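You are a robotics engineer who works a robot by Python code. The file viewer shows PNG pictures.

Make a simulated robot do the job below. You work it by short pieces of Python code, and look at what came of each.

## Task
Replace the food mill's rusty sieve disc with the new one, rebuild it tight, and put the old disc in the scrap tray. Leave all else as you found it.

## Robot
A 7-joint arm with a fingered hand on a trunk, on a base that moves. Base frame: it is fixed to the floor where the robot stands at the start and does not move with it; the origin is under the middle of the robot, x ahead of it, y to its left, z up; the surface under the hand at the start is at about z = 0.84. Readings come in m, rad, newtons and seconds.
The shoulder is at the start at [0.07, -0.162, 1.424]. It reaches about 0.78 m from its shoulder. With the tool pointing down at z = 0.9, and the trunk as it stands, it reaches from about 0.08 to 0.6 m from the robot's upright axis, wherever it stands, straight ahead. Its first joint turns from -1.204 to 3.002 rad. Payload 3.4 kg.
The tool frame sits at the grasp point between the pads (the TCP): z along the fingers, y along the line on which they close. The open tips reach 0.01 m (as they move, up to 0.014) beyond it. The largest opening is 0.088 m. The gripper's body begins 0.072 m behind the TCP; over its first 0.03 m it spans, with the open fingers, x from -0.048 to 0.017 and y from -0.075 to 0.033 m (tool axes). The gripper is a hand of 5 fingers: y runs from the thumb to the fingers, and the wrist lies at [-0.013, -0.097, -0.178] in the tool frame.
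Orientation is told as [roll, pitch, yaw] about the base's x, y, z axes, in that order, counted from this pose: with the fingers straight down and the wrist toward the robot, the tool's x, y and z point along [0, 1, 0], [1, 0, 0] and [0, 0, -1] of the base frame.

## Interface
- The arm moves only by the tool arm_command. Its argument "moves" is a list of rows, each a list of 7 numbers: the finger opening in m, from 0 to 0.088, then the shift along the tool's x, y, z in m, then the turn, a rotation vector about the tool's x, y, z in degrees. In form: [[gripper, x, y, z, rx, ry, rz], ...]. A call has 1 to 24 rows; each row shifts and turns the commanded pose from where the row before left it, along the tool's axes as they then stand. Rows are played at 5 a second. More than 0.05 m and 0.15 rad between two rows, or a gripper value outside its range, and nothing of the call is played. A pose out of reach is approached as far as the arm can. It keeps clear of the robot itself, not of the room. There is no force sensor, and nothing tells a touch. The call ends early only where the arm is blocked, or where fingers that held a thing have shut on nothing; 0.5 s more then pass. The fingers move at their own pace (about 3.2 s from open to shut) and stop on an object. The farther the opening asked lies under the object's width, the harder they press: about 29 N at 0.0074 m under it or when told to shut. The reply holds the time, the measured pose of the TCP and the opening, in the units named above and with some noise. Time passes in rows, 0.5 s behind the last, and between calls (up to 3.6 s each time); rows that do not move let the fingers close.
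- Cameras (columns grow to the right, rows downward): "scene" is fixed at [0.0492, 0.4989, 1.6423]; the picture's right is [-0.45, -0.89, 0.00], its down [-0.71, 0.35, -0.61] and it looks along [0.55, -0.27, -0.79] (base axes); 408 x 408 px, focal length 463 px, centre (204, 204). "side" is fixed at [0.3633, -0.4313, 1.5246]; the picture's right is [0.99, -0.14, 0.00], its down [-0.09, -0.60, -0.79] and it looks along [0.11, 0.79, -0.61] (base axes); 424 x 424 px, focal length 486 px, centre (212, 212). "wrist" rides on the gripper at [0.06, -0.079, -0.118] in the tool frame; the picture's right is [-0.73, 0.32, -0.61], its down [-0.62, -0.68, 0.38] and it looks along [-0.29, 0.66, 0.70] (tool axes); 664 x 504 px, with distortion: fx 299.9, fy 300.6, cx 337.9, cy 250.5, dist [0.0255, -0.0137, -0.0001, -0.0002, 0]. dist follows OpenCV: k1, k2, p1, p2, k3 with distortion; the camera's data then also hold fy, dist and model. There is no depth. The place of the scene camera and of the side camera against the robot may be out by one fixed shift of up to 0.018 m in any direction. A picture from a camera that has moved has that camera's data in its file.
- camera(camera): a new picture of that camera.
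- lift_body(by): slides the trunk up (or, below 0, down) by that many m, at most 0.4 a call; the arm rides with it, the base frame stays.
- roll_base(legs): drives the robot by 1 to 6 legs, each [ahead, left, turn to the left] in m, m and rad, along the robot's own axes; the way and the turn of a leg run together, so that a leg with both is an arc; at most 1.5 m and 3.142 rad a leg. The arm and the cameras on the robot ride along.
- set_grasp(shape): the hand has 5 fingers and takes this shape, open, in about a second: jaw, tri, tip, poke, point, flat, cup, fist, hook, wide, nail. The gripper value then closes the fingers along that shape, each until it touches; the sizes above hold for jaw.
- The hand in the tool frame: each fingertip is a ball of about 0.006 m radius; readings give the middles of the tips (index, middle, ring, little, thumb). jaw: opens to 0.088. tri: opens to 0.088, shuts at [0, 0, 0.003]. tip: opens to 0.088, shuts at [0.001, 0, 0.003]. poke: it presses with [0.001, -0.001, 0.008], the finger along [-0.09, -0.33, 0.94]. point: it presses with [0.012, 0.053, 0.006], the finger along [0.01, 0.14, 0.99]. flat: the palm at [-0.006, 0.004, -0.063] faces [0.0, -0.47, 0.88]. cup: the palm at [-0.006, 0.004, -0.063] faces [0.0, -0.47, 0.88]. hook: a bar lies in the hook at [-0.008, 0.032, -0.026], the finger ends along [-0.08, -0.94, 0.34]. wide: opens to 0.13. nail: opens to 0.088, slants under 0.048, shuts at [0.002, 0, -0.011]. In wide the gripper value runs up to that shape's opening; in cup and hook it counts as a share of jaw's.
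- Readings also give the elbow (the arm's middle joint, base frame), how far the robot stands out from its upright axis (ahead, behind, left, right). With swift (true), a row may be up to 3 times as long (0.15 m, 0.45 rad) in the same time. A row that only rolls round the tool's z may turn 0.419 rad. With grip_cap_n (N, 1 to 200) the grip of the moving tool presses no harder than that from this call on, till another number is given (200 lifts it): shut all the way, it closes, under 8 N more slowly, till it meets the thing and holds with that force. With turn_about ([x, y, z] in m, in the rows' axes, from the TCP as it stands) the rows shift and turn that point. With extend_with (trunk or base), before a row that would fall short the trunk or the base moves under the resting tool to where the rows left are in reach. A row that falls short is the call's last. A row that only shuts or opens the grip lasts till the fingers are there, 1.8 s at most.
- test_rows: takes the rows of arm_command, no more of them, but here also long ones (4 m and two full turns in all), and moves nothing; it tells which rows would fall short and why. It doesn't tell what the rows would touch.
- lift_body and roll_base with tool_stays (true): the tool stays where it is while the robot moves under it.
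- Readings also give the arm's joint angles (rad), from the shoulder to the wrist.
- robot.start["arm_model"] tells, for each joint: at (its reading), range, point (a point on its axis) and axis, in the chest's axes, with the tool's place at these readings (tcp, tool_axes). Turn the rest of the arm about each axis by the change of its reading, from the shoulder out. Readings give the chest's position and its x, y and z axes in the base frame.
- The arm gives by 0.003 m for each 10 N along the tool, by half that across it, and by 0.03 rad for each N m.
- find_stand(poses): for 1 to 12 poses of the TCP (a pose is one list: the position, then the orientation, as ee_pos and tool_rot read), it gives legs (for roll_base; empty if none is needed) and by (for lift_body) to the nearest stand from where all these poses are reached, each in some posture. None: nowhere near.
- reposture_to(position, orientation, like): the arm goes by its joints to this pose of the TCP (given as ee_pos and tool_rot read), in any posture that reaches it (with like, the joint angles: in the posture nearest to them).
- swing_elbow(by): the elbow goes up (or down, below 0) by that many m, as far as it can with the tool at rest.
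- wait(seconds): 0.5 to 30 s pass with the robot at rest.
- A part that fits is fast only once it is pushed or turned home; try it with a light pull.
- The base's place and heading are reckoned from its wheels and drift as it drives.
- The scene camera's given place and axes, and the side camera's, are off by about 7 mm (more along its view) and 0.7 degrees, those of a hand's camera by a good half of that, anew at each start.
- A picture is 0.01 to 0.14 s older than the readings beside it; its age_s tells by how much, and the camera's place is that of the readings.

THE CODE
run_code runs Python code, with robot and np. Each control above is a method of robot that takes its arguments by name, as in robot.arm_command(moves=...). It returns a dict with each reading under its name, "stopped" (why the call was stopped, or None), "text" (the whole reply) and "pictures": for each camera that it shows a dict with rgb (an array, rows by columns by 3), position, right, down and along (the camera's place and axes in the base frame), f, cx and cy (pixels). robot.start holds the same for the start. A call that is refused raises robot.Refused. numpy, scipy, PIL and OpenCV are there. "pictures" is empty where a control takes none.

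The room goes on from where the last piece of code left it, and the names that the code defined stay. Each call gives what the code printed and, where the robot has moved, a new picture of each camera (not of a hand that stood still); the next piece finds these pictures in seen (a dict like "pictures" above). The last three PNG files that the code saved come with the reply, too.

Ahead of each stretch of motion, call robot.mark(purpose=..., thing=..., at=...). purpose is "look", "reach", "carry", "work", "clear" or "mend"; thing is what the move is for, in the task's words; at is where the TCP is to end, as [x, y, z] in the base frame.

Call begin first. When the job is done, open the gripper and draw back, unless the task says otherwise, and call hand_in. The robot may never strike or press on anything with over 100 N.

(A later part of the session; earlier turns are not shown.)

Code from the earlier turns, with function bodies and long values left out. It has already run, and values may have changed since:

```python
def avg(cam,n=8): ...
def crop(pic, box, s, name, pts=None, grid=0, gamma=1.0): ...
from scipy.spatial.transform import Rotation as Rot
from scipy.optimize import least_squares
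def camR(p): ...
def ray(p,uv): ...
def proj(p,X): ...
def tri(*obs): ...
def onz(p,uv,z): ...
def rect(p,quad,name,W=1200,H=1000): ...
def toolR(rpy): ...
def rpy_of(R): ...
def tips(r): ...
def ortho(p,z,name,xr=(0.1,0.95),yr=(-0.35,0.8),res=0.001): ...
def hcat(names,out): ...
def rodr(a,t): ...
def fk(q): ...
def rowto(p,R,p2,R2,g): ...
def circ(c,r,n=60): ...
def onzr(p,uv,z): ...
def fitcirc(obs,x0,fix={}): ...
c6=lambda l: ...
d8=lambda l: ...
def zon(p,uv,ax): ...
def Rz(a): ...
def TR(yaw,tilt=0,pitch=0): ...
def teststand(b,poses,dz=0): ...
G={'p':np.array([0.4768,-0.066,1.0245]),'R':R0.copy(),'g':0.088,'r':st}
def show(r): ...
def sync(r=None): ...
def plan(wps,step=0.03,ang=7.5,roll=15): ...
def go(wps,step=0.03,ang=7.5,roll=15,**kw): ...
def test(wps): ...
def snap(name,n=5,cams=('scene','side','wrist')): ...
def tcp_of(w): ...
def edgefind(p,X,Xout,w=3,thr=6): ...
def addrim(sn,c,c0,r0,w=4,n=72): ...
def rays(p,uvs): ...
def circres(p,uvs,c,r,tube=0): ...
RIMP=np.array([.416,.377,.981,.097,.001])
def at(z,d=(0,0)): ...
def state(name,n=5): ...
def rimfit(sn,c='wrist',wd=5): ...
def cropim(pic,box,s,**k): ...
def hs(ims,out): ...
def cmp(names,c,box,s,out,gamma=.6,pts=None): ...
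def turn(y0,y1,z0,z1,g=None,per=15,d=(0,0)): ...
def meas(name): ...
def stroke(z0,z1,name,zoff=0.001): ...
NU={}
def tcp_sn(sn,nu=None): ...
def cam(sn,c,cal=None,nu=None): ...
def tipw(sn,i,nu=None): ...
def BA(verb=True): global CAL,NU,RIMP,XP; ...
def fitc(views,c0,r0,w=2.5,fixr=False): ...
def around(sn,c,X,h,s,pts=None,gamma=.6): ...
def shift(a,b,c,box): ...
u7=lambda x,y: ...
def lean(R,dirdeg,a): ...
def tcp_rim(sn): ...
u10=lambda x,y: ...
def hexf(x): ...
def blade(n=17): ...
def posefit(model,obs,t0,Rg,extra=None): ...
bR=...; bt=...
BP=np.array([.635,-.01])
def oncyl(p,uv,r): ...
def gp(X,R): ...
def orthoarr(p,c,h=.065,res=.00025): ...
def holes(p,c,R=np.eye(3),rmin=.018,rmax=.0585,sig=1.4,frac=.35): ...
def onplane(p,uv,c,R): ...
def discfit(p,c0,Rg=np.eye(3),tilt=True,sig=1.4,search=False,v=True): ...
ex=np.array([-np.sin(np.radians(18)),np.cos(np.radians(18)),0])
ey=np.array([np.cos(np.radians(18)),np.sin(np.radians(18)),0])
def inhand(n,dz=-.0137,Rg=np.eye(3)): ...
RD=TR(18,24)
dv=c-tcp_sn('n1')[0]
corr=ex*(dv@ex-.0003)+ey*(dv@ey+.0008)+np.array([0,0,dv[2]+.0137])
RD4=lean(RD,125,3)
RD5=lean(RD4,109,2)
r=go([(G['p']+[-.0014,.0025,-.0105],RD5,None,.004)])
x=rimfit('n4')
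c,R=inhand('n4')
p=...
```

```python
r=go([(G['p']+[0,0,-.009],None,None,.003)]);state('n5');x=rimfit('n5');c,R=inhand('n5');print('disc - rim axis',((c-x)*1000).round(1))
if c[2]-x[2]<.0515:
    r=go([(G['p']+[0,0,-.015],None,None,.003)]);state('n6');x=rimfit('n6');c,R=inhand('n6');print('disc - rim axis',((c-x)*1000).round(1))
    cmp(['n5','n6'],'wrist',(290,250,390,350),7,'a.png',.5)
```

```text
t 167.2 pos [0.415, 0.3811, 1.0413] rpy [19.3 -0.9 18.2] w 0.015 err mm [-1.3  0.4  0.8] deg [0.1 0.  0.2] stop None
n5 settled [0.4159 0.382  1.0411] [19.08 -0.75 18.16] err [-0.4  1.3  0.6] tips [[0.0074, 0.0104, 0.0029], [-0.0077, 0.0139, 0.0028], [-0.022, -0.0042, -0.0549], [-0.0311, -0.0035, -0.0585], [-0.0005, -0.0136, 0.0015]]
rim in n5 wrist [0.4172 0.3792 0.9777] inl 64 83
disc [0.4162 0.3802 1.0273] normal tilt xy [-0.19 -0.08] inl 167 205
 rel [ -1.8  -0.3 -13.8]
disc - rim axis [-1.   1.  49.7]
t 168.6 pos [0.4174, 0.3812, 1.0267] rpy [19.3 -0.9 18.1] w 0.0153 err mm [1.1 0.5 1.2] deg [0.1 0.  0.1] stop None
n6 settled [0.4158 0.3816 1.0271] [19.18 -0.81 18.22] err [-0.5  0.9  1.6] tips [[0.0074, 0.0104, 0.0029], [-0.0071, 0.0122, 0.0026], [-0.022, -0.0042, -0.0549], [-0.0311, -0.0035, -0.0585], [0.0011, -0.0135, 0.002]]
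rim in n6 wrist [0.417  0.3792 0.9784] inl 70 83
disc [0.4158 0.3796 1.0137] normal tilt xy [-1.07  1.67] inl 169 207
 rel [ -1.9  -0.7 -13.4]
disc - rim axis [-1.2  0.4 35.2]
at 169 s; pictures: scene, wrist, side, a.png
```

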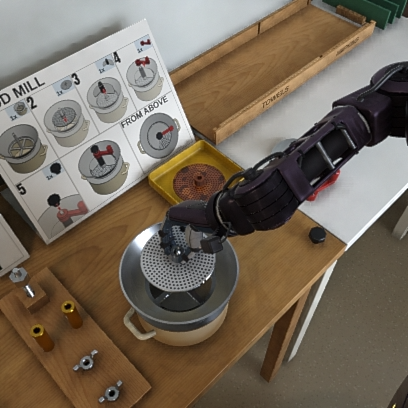

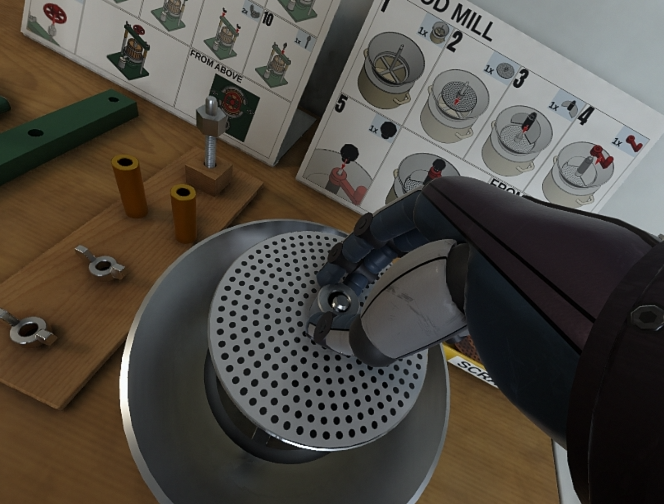

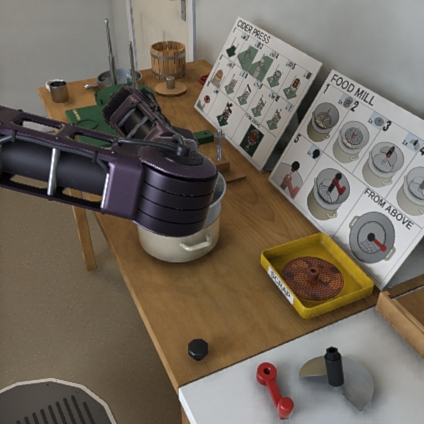

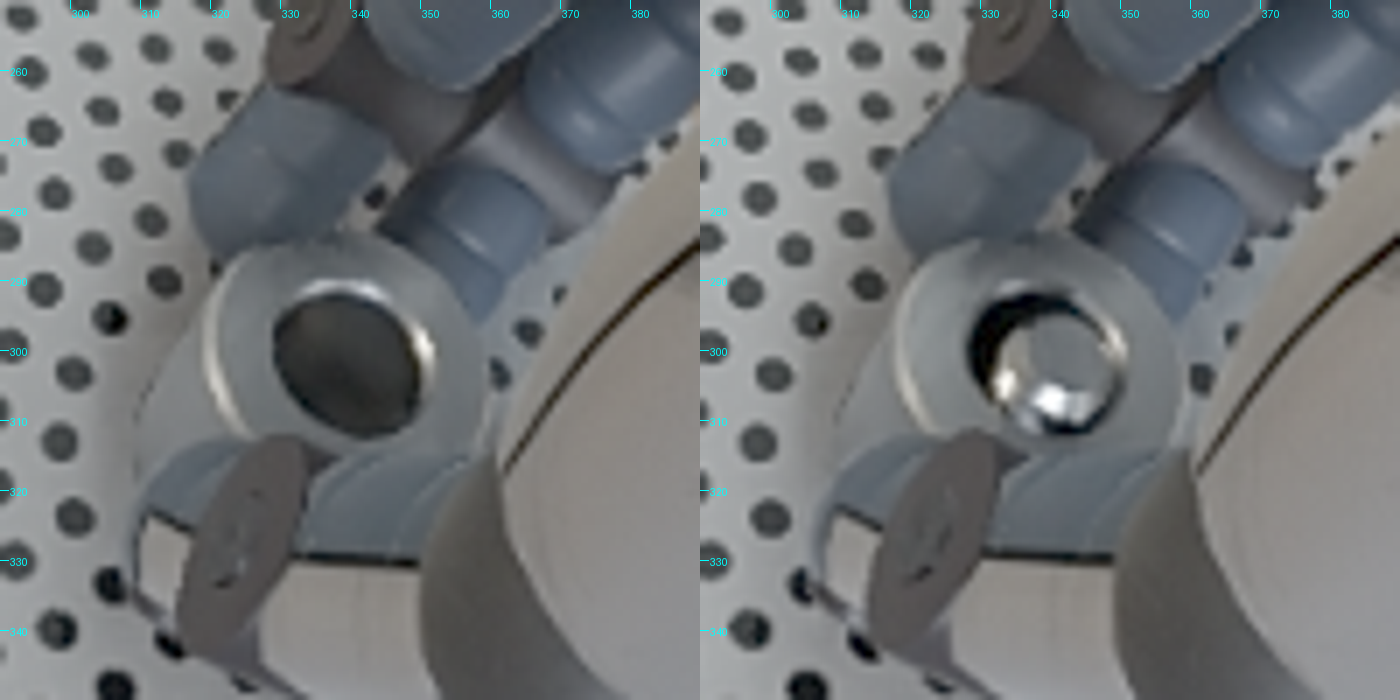

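```python
RD6=lean(RD5,-65,2.5);p=G['p']+[.0005,-.0013,0]
r=go([(p+[0,0,-.012],RD6,None,.004),(p+[0,0,-.066],None,None,.009)]);state('n7');x=rimfit('n7');c,R=inhand('n7');print('disc - rim axis',((c-x)*1000).round(1))
if c[2]-x[2]<-.027 and abs(c[2]-tcp_sn('n7')[0][2]+.0135)<.002:
    robot.mark(purpose='work',thing="new sieve disc (press onto its seat)",at=at(.9485).tolist())
    r=go([(G['p']+[0,0,-(c[2]-x[2]+.0443)-.003],None,None,.003)]);state('n8');x=rimfit('n8');c,R=inhand('n8');print('disc - rim axis',((c-x)*1000).round(1))
    cmp(['d5','n8'],'wrist',(180,140,450,470),3,'a.png',.5)
```

```text
t 170.9 pos [0.417, 0.3792, 0.9601] rpy [21.7 -0.6 18.3] w 0.0147 err mm [ 0.2 -0.2  0.6] deg [0.  0.  0.3] stop None
n7 settled [0.4172 0.3786 0.9614] [21.66 -0.49 18.3 ] err [ 0.4 -0.8  1.9] tips [[0.0074, 0.0104, 0.0029], [-0.0086, 0.0134, 0.0033], [-0.022, -0.0042, -0.0549], [-0.0311, -0.0035, -0.0585], [0.0, -0.0142, 0.0021]]
rim in n7 wrist [0.4174 0.3774 0.9785] inl 53 81
disc [0.4171 0.3767 0.9475] normal tilt xy [-0.52 -0.45] inl 161 206
 rel [ -1.7  -0.7 -13.9]
disc - rim axis [ -0.3  -0.6 -30.9]
t 172.4 pos [0.4167, 0.3803, 0.9472] rpy [21.7 -0.7 18.3] w 0.0147 err mm [-0.1  0.9  4.1] deg [ 0.1 -0.1  0.3] stop None
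n8 settled [0.4168 0.3806 0.9461] [21.6  -0.64 18.17] err [-0.   1.2  3. ] tips [[0.0074, 0.0104, 0.0029], [-0.0086, 0.0134, 0.0033], [-0.022, -0.0042, -0.0549], [-0.0311, -0.0035, -0.0585], [0.0, -0.0142, 0.0021]]
rim in n8 wrist [0.4168 0.379  0.9771] inl 48 69
disc [0.4167 0.3787 0.9326] normal tilt xy [-0.53 -0.1 ] inl 155 205
 rel [ -1.8  -0.7 -13.5]
disc - rim axis [ -0.1  -0.4 -44.5]
at 172 s; pictures: scene, wrist, side, a.png
```

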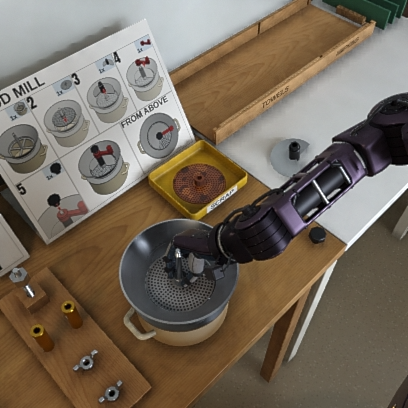

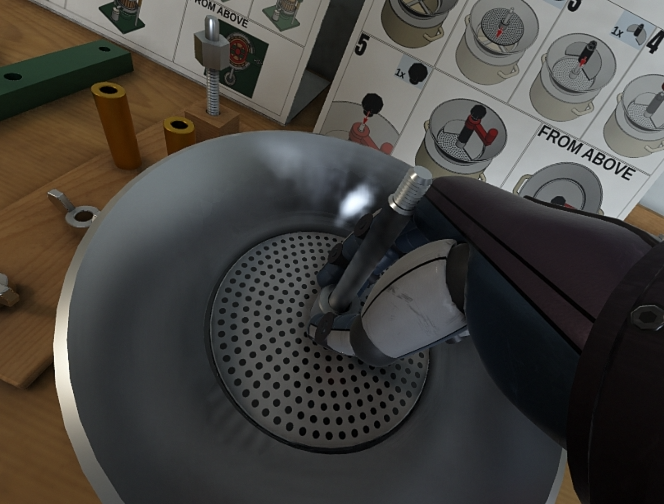

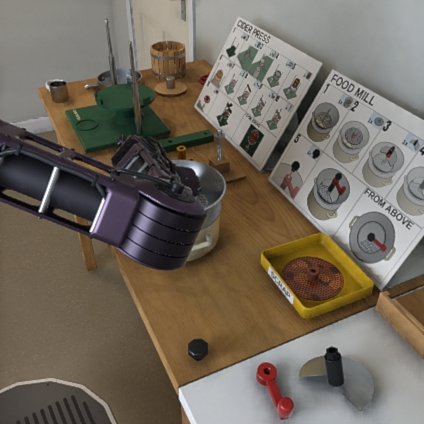

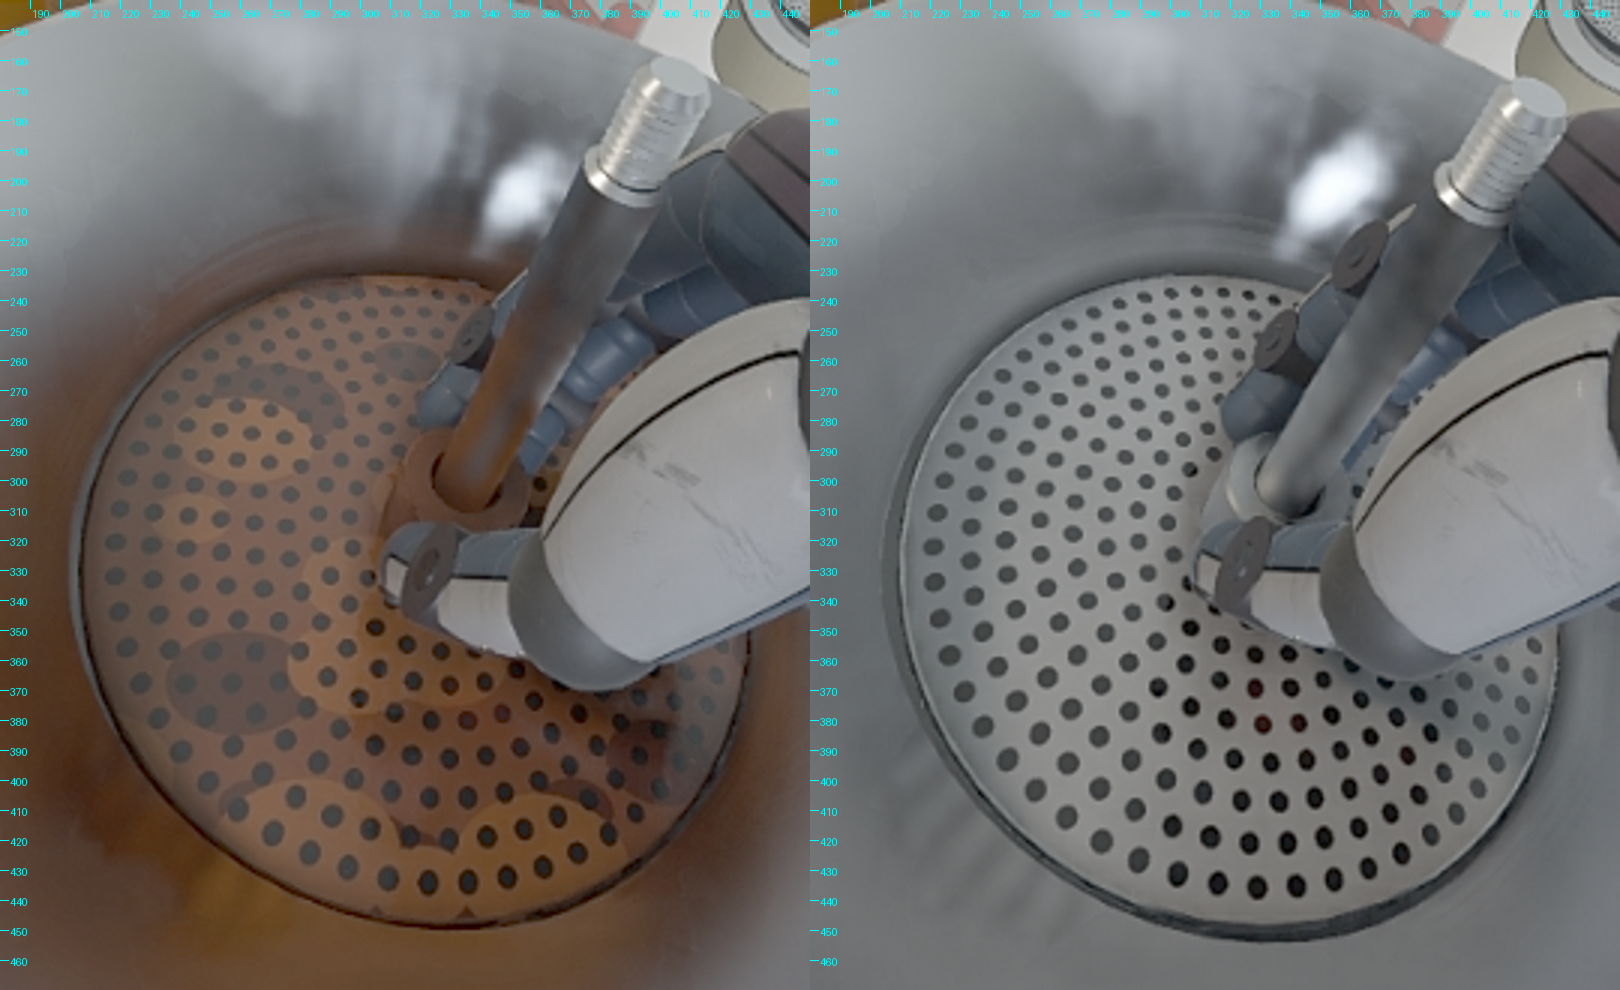

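```python
robot.mark(purpose='clear',thing="new sieve disc",at=at(1.055).tolist())
p=G['p'].copy()
r=go([(p+[0,0,.003],None,.02),(None,None,.04)]);state('n9');x=rimfit('n9');c,R=inhand('n9');print('disc - rim axis',((c-x)*1000).round(1))
r=go([(p+[.0006,-.002,.03],None,.046,.014),(p+[.0006,-.002,.112],None,None,.028)]);state('n10');x=rimfit('n10');c,R=discfit(cam('n10','wrist'),at(.935),sig=1.2,search=True);print('disc - rim axis',((c-x)*1000).round(1))
hs([around('n0',k,[*BP,.87],42,10) for k in ('side','scene')],'b.png')
cmp(['b8'],'wrist',(185,215,395,385),6,'a.png',.5)
```

```text
t 173.9 pos [0.4156, 0.3794, 0.9475] rpy [21.7 -0.7 18.3] w 0.0397 err mm [-1.2  0.   1.4] deg [ 0.1 -0.1  0.3] stop None
n9 settled [0.4176 0.3805 0.9471] [21.52 -0.61 18.24] err [0.8 1.1 1. ] tips [[0.0083, 0.0252, 0.0031], [-0.0084, 0.0258, 0.0025], [-0.0208, -0.0066, -0.0471], [-0.0311, -0.0076, -0.0533], [0.0, -0.0277, 0.0028]]
rim in n9 wrist [0.4177 0.3792 0.9776] inl 47 72
disc [0.4177 0.3789 0.9332] normal tilt xy [-0.67  0.34] inl 147 197
 rel [ -1.6  -0.5 -13.9]
disc - rim axis [ -0.   -0.3 -44.4]
t 175.5 pos [0.4158, 0.376, 1.0566] rpy [21.7 -0.7 18.3] w 0.0453 err mm [-1.6 -1.4  1.5] deg [ 0.1 -0.1  0.3] stop None
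n10 settled [0.4166 0.3767 1.0579] [21.62 -0.63 18.15] err [-0.8 -0.7  2.8] tips [[0.0066, 0.0288, 0.0027], [-0.0086, 0.0278, 0.0025], [-0.0208, -0.0066, -0.0471], [-0.031, -0.0071, -0.0517], [0.0002, -0.0302, 0.0038]]
rim in n10 wrist [0.4176 0.3786 0.9791] inl 66 86
disc [0.4175 0.3781 0.9356] normal tilt xy [-0.45 -0.08] inl 210 246
disc - rim axis [ -0.1  -0.5 -43.4]
at 176 s; pictures: scene, wrist, side, b.png, a.png
```

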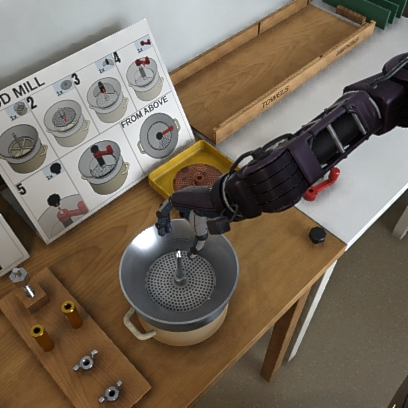

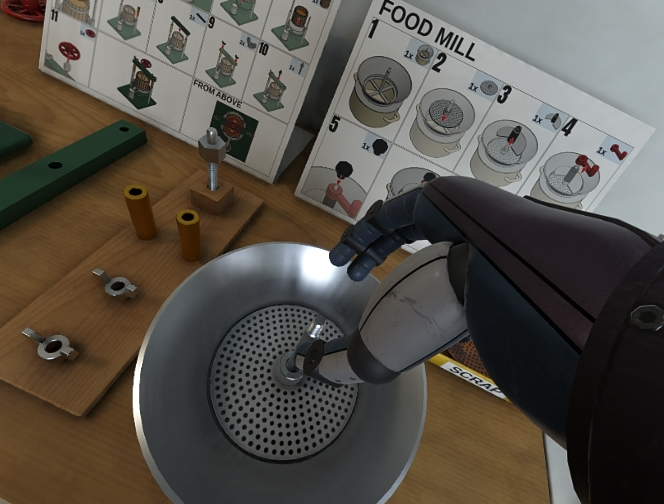

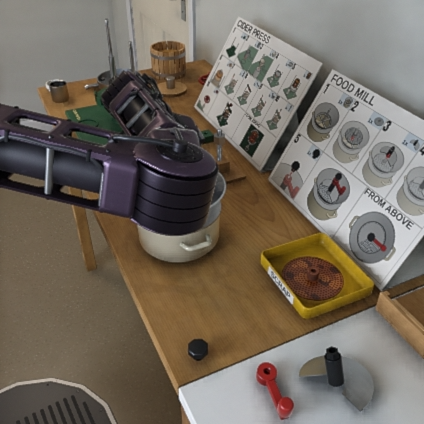

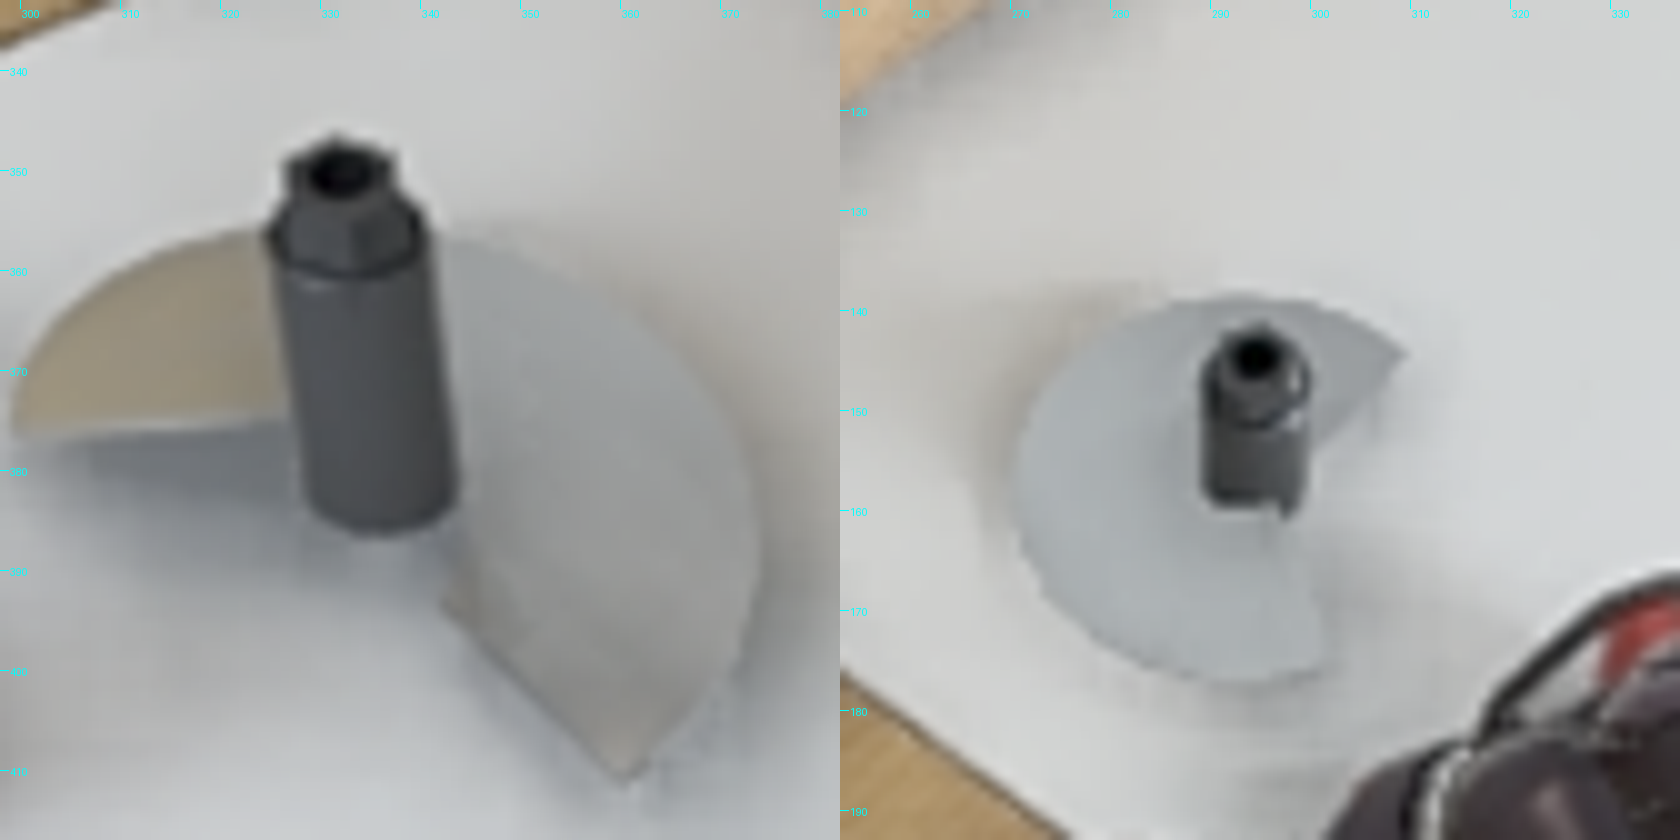

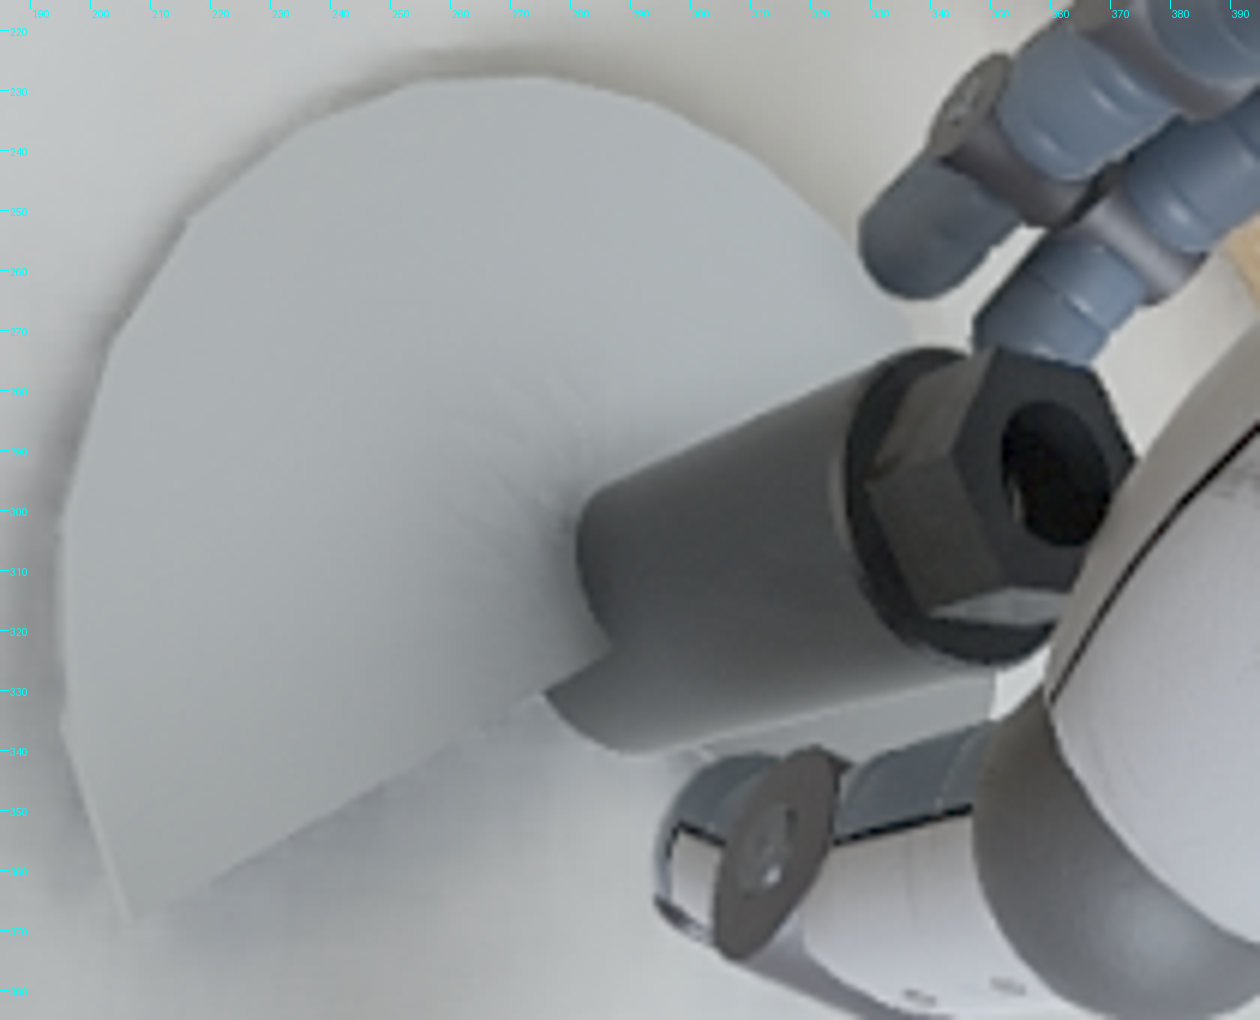

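```python
def U(ox,oy,s): return lambda *l:[(ox+x/s,oy+y/s) for x,y in l]
MP=np.array([.057,.013,-.0165,.012,.057,.011,4.133,.012])  # r_out, z_hi, z_lo, r_sleeve, z_top, z_hii, th_hii, r_loi
def bres(p,o,t,R,m):
    e=[];pt={'hi':[m[0]*np.cos(4.189),m[0]*np.sin(4.189),m[1]],'lo':[m[0],0,m[2]],'loi':[m[7],0,m[2]],'top':[0,0,m[4]],'hii':[m[3]*np.cos(m[6]),m[3]*np.sin(m[6]),m[5]]}
    for k,u in o.items():
        if k in pt: e.append(proj(p,t+R@np.array(pt[k]))[0]-np.ravel(u))
        elif k=='sl':
            oo,d=rays(p,u);n=np.cross(d,R[:,2]);n/=np.linalg.norm(n,axis=1)[:,None]; e.append((np.abs(n@(t-oo))-m[3])/np.linalg.norm(t+R[:,2]*.02-oo)*p['f'])
        elif k in('edge','botc'):
            if k=='edge': a=np.linspace(0,1,241);X=np.stack([m[0]*np.cos(4.189*a),m[0]*np.sin(4.189*a),m[2]+(m[1]-m[2])*a],1)
            else: X=circ([0,0,0],m[3],240)
            c=proj(p,t+X@R.T);tg=np.gradient(c,axis=0);tg/=np.linalg.norm(tg,axis=1)[:,None]
            for q in u:
                i=np.argmin(np.linalg.norm(c-q,axis=1));dq=np.array(q)-c[i];e.append([dq[0]*tg[i,1]-dq[1]*tg[i,0]])
    return np.concatenate(e)
NU['b1']=np.r_[RIMP[:3]-rimfit('b1'),0,0,0]
a=U(230,210,5);b=U(170,210,5);c=U(185,215,6);d=U(230,260,10)
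OB={'b1':[('b1','wrist',{'lo':a((562,833)),'hii':a((300,545)),'sl':a((300,432),(500,320),(350,645),(390,632)),'edge':a((80,130),(180,105),(275,111),(360,142),(435,186)),'botc':a((255,615),(290,641))})],
'b0':[('b0','wrist',{'hi':(181.5,369.5),'hii':d((240,785)),'sl':d((250,590),(540,425),(380,947),(640,850)),'edge':d((420,38),(575,122),(700,238)),'botc':d((180,900),(240,945))}),('b0','side',{'hi':(149.8,187.6),'loi':(178.8,207)})],
'b3':[('b3','wrist',{'hi':(211.3,366.3),'lo':(341.6,371),'top':(357.7,287),'hii':(286.7,323),'sl':b((580,434),(780,317),(640,655),(690,643)),'edge':b((152,625),(141,470),(173,328),(235,227),(415,121),(505,116),(600,137),(680,182)),'botc':b((548,632),(585,654))}),('b3','side',{'hi':(145,138.3),'lo':(186,169.7),'loi':(177.7,158.8),'sl':[(168.4,135),(168.4,146),(181,135),(181.3,146)]})],
'b8':[('b8','wrist',{'hi':c((130,921)),'top':c((1055,473)),'hii':c((612,648)),'sl':c((610,487),(880,360),(660,750),(950,680)),'edge':c((64,730),(62,530),(108,350),(188,222),(300,128),(420,79),(545,76),(655,102),(755,158)),'botc':c((570,725),(610,749))}),
      ('n0','side',{'hi':(299.3,376.5),'lo':(360.3,411.3),'loi':(342,393),'top':(331.8,350.2),'sl':[(325.3,363),(328,380),(341,360),(343.7,380)]}),('n0','scene',{'lo':(310,144.2),'top':(294.5,144.7),'hi':(301.8,175.5)})]}
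def unp(x,Rg): return x[:3],Rot.from_rotvec(x[3:6]).as_matrix()@Rg
init={'b1':(at(.953),Rz(-80)),'b0':(at(.953),Rz(-80)),'b3':(bt,bR),'b8':(np.array([.635,-.01,.853]),lean(Rz(-73),120,19))}
ks=list(OB)
def f(x):
    m=x[:8];e=[(m-MP)/[.002,.002,.002,.001,.001,.003,.1,.002]]
    for i,k in enumerate(ks):
        t,R=unp(x[8+6*i:],init[k][1])
        for sn,cn,o in OB[k]:
            p=cam(sn,cn)
            if sn=='n0': p['position']=p['position']+(x[-6:-3] if cn=='side' else x[-3:])
            e.append(bres(p,o,t,R,m)/.5)
        if k in('b0','b1'): e+= [(t-at(.953))/.0005,R[:2,2]/.012]
    e.append(x[-6:]/.003)
    return np.concatenate(e)
s=least_squares(f,np.r_[MP,np.concatenate([np.r_[init[k][0],0,0,0] for k in ks]),np.zeros(6)],x_scale=.001,loss='soft_l1')
MPF=s.x[:8];print(MPF.round(4),np.abs(s.fun).mean(),np.abs(s.fun).max(),s.x[-6:].round(4))
PO={}
for i,k in enumerate(ks):
    t,R=unp(s.x[8+6*i:],init[k][1]);PO[k]=(t,R);tt,RR=tcp_sn(k)
    print(k,t.round(4),'yaw',np.degrees(np.arctan2(R[1,0],R[0,0])).round(1),'tilt',np.degrees(np.arcsin(R[:2,2])).round(1),'in tool',(RR.T@(t+R[:,2]*.038-tt)*1000).round(1),np.degrees(RR.T@R[:,2]).round(1))
```

```text
rim in b1 wrist [0.4181 0.3774 0.9787] inl 53 85
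[ 0.0559  0.0155 -0.0154  0.0128  0.0598  0.0145  4.1715  0.0127] 0.5771158345556573 3.9113536371239324 [ 0.0028 -0.0014  0.0014  0.0018 -0.      0.0008]
b1 [0.4173 0.3787 0.9528] yaw -78.6 tilt [-0.  0.] in tool [0.1 1.6 2.1] [ -0.3  -0.2 -57.3]
b0 [0.4168 0.3785 0.9526] yaw -79.9 tilt [-0.4  0.3] in tool [-0.2 -1.  45.8] [  0.6  -0.  -57.3]
b3 [0.4177 0.382  1.0625] yaw -73.3 tilt [1.9 0.5] in tool [1.4 1.3 3.5] [ -0.4   1.8 -57.3]
b8 [ 0.6344 -0.008   0.8537] yaw -73.7 tilt [-10.   16.1] in tool [ 2.  -2.6 -0.9] [ -2.1  -2.2 -57.2]
at 176 s; pictures: none, as the robot has not moved
```

```python
bt,bR=PO['b8'];RH=bR@Rz(72)@TR(18);tg=bt+bR[:,2]*.038-RH@np.array([0,0,.003])
G['p']=G['p']+[-.0005,0,.0012]
robot.mark(purpose='reach',thing="food mill's blade",at=tg.tolist())
wp=[((.46,.29,1.055),TR(18,15)),((.575,.10,1.0),TR(18,-10)),(tg+bR[:,2]*.06,RH),(tg+bR[:,2]*.022,RH,None,.02),(tg,RH,.04,.011)]
test(wp);r=go(wp,step=.035);state('e0')
def bmodel(t,R,m=None):
    m=MPF if m is None else m;a=np.linspace(0,1,17)
    return t+np.vstack([np.stack([m[0]*np.cos(4.189*a),m[0]*np.sin(4.189*a),m[2]+(m[1]-m[2])*a],1),circ([0,0,0],m[3],12),circ([0,0,m[4]],.0106,6)@Rz(30).T,[[0,0,m[4]]]])@R.T
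cmp(['e0'],'wrist',(185,215,395,385),6,'a.png',.5,pts=bmodel(bt,bR))
```

```text
every row is in reach
t 179.4 pos [0.6285, 0.0033, 0.8915] rpy [-18.3  -5.1  18.2] w 0.0406 err mm [ 1.2 -0.  -0.9] deg [ 0.2 -0.2  0.2] stop None
e0 settled [0.6277 0.0047 0.8928] [-18.43  -4.94  18.26] err [0.4 1.3 0.4] tips [[0.0067, 0.0254, 0.0029], [-0.0078, 0.0257, 0.0026], [-0.0208, -0.0066, -0.0471], [-0.031, -0.0071, -0.0517], [0.0009, -0.0268, 0.002]]
at 179 s; pictures: scene, wrist, side, a.png
```

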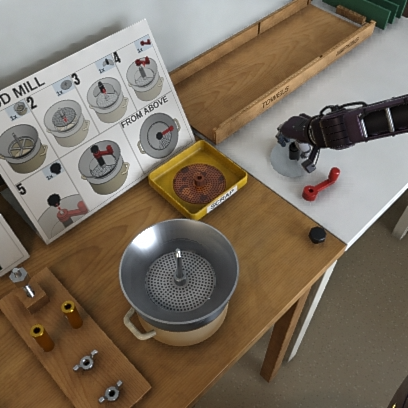

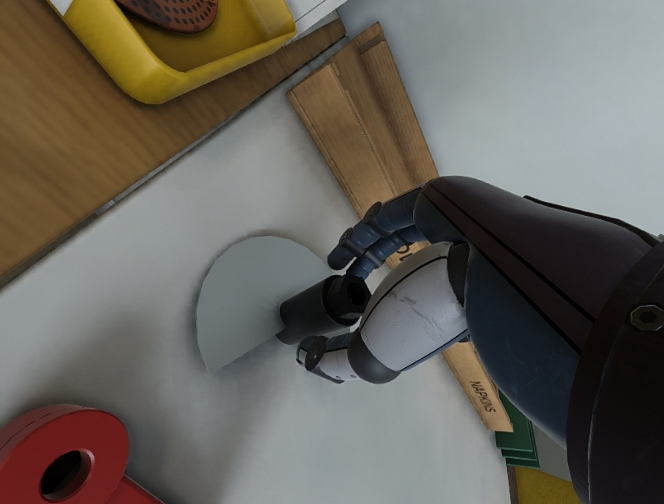

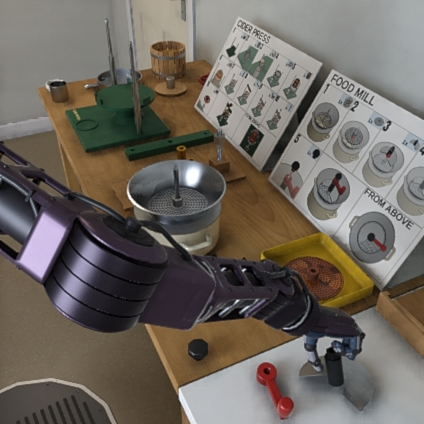

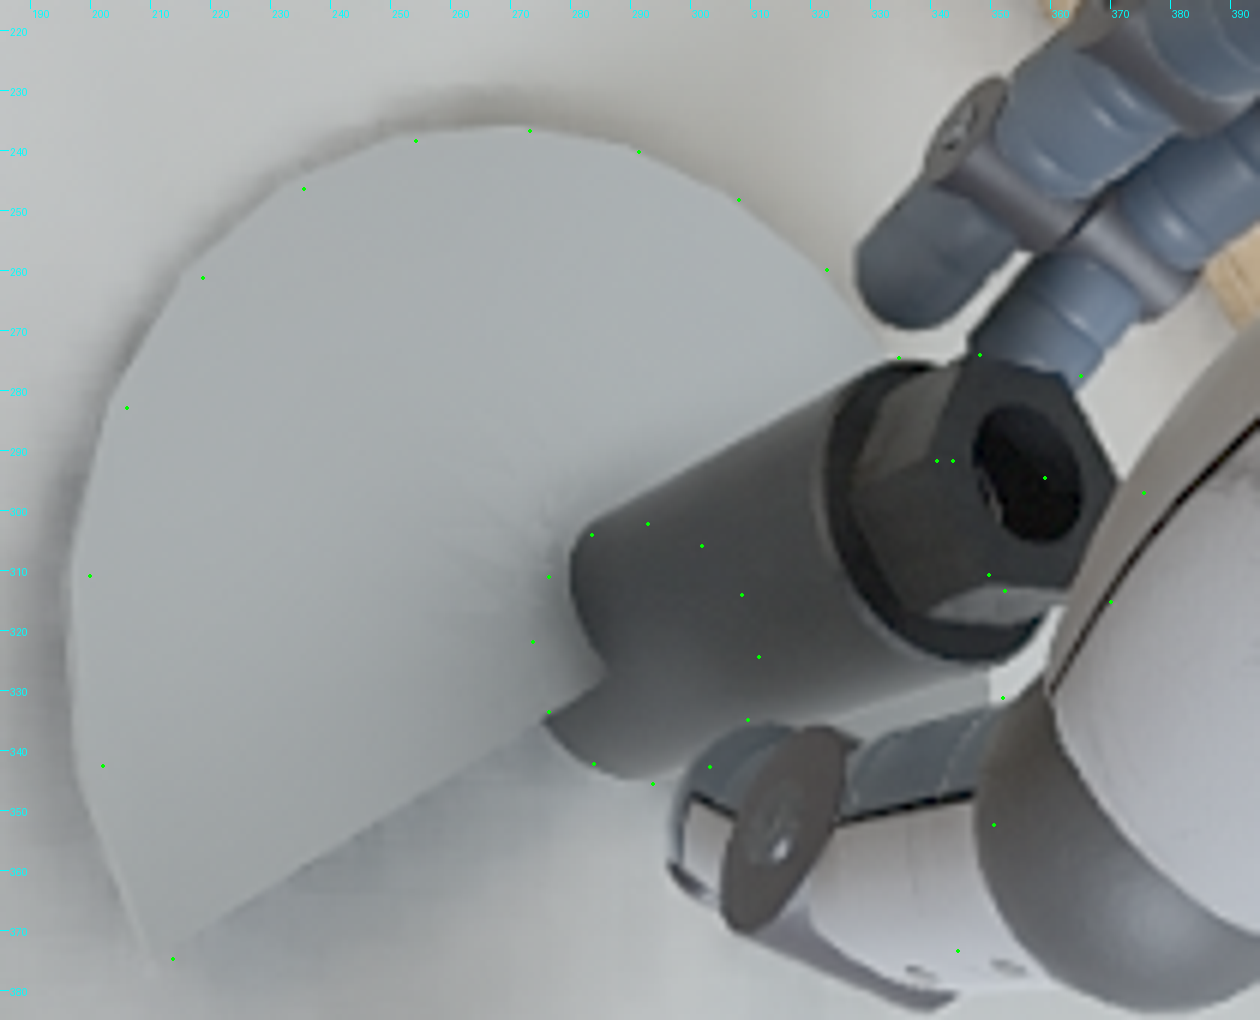

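```python
r=go([(None,None,.0),(None,None,.0),(None,None,.0)],grip_cap_n=7);state('e1')
assert .015<r['width']<.028
robot.mark(purpose='carry',thing="food mill's blade",at=at(.994).tolist())
p=G['p'].copy()
r=go([(None,None),(p+[0,0,.016],None,None,.008),(p+[0,0,.05],None)],grip_cap_n=14);state('e2')
cmp(['e1','e2'],'wrist',(185,215,395,385),4,'a.png',.6)
test([((.54,.17,1.07),TR(18,-3)),((.45,.31,1.11),TR(18)),(at(1.103),TR(18))])
```

```text
t 181.8 pos [0.6288, 0.0034, 0.8913] rpy [-18.3  -5.1  18.2] w 0.0201 err mm [ 1.5  0.1 -1.1] deg [ 0.2 -0.2  0.2] stop None
e1 settled [0.628  0.0047 0.8925] [-18.44  -4.93  18.25] err [0.7 1.4 0.1] tips [[0.0065, 0.0159, 0.0034], [-0.0066, 0.0149, 0.0033], [-0.0214, -0.0043, -0.053], [-0.0301, -0.0056, -0.0586], [0.0004, -0.0173, 0.0022]]
t 183.3 pos [0.6291, 0.0029, 0.942] rpy [-18.3  -5.1  18.2] w 0.0174 err mm [ 1.8 -0.4 -0.4] deg [ 0.2 -0.2  0.2] stop None
e2 settled [0.6294 0.0023 0.9423] [-18.43  -4.96  18.25] err [ 2.1 -1.1 -0.1] tips [[0.0066, 0.014, 0.0027], [-0.0076, 0.0137, 0.003], [-0.0208, -0.0031, -0.0553], [-0.0305, -0.0041, -0.0594], [0.0008, -0.0159, 0.0031]]
every row is in reach
at 183 s; pictures: scene, wrist, side, a.png
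```

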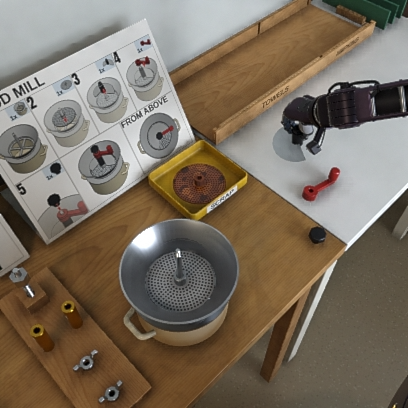

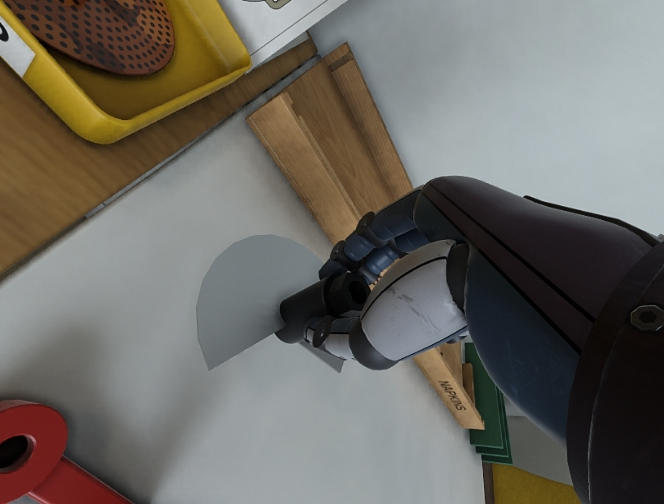

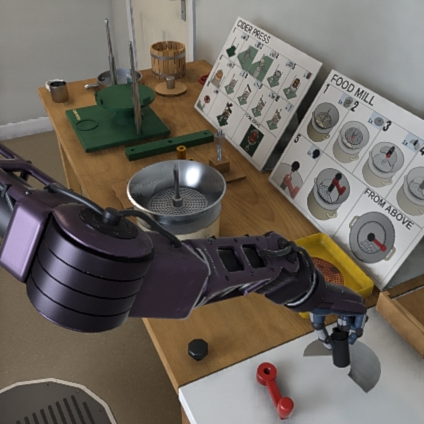

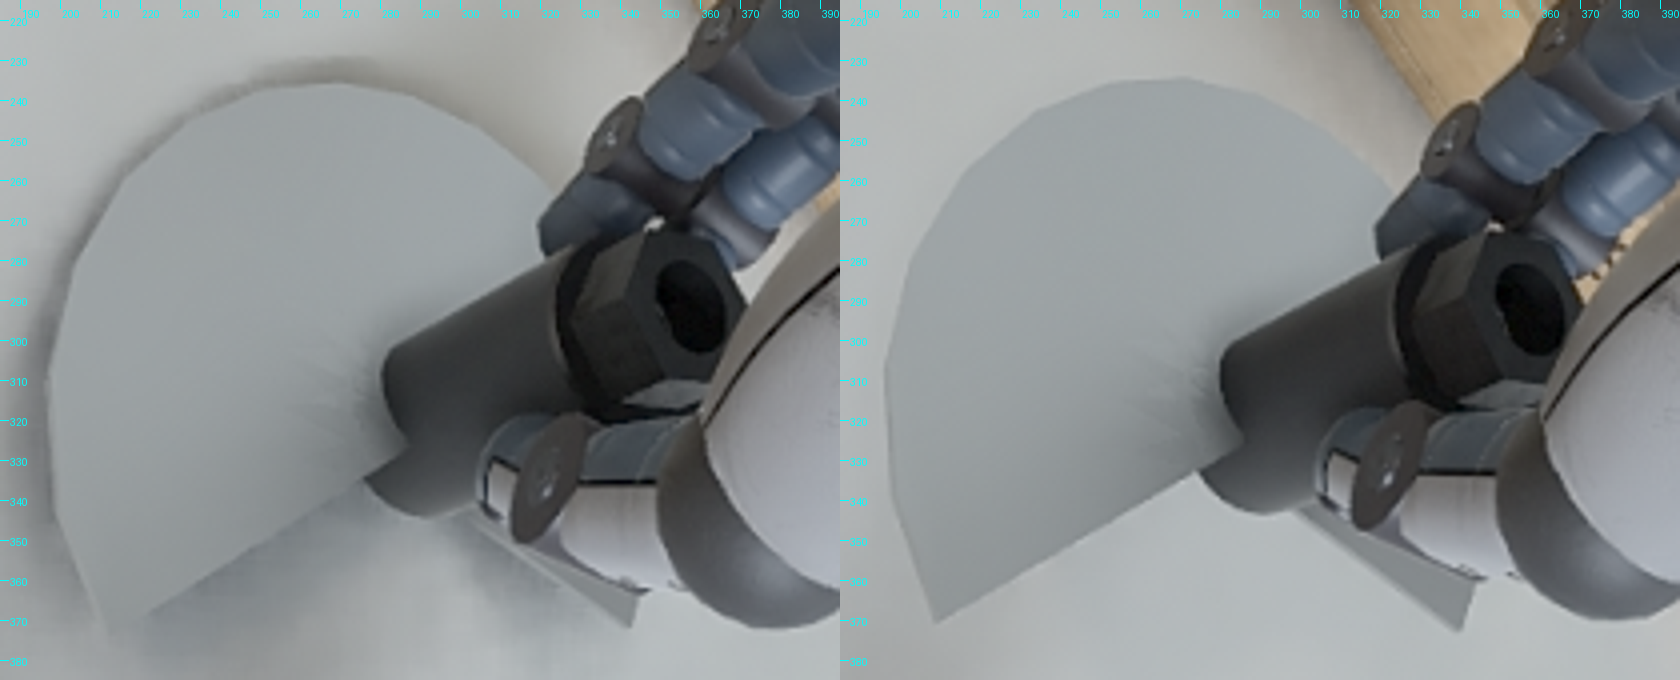

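```python
r=robot.lift_body(by=.14);G['p'][2]+=.14;show(r)
G['p']=G['p']+[.001,0,-.001]
r=go([((.47,.28,1.108),TR(18)),(at(1.104),TR(18))],step=.032);state('e3');tcp_rim('e3');print(r['elbow'],r['joint angles'])
cmp(['e3'],'wrist',(185,215,395,385),6,'a.png',.5)
cmp(['e3'],'side',(135,110,215,190),12,'b.png',.55)
```

```text
t 185.6 pos [0.6285, 0.003, 1.0798] rpy [-18.3  -5.1  18.2] w 0.0174 err mm [ 1.2 -0.3 -2.6] deg [ 0.2 -0.2  0.2] stop None
t 189.0 pos [0.4166, 0.3765, 1.1048] rpy [-0.1  0.1 18.2] w 0.0169 err mm [-0.6 -1.7  0.8] deg [-0.1  0.1  0.2] stop None
e3 settled [0.4169 0.376  1.1059] [-0.03  0.16 18.29] err [-0.3 -2.2  1.9] tips [[0.0066, 0.014, 0.0027], [-0.0076, 0.0137, 0.003], [-0.0208, -0.0031, -0.0553], [-0.0305, -0.0041, -0.0594], [0.0, -0.0163, 0.0018]]
rim in e3 wrist [0.4177 0.3779 0.9795] inl 80 94
tcp by rim [0.4165 0.3763 1.1052] vs cmd [-0.7 -1.9  1.2]
[0.4093, 0.1074, 1.3839] [1.466, 0.501, -1.986, 2.046, 0.607, -1.372, 1.909]
at 189 s; pictures: scene, wrist, side, a.png, b.png
```

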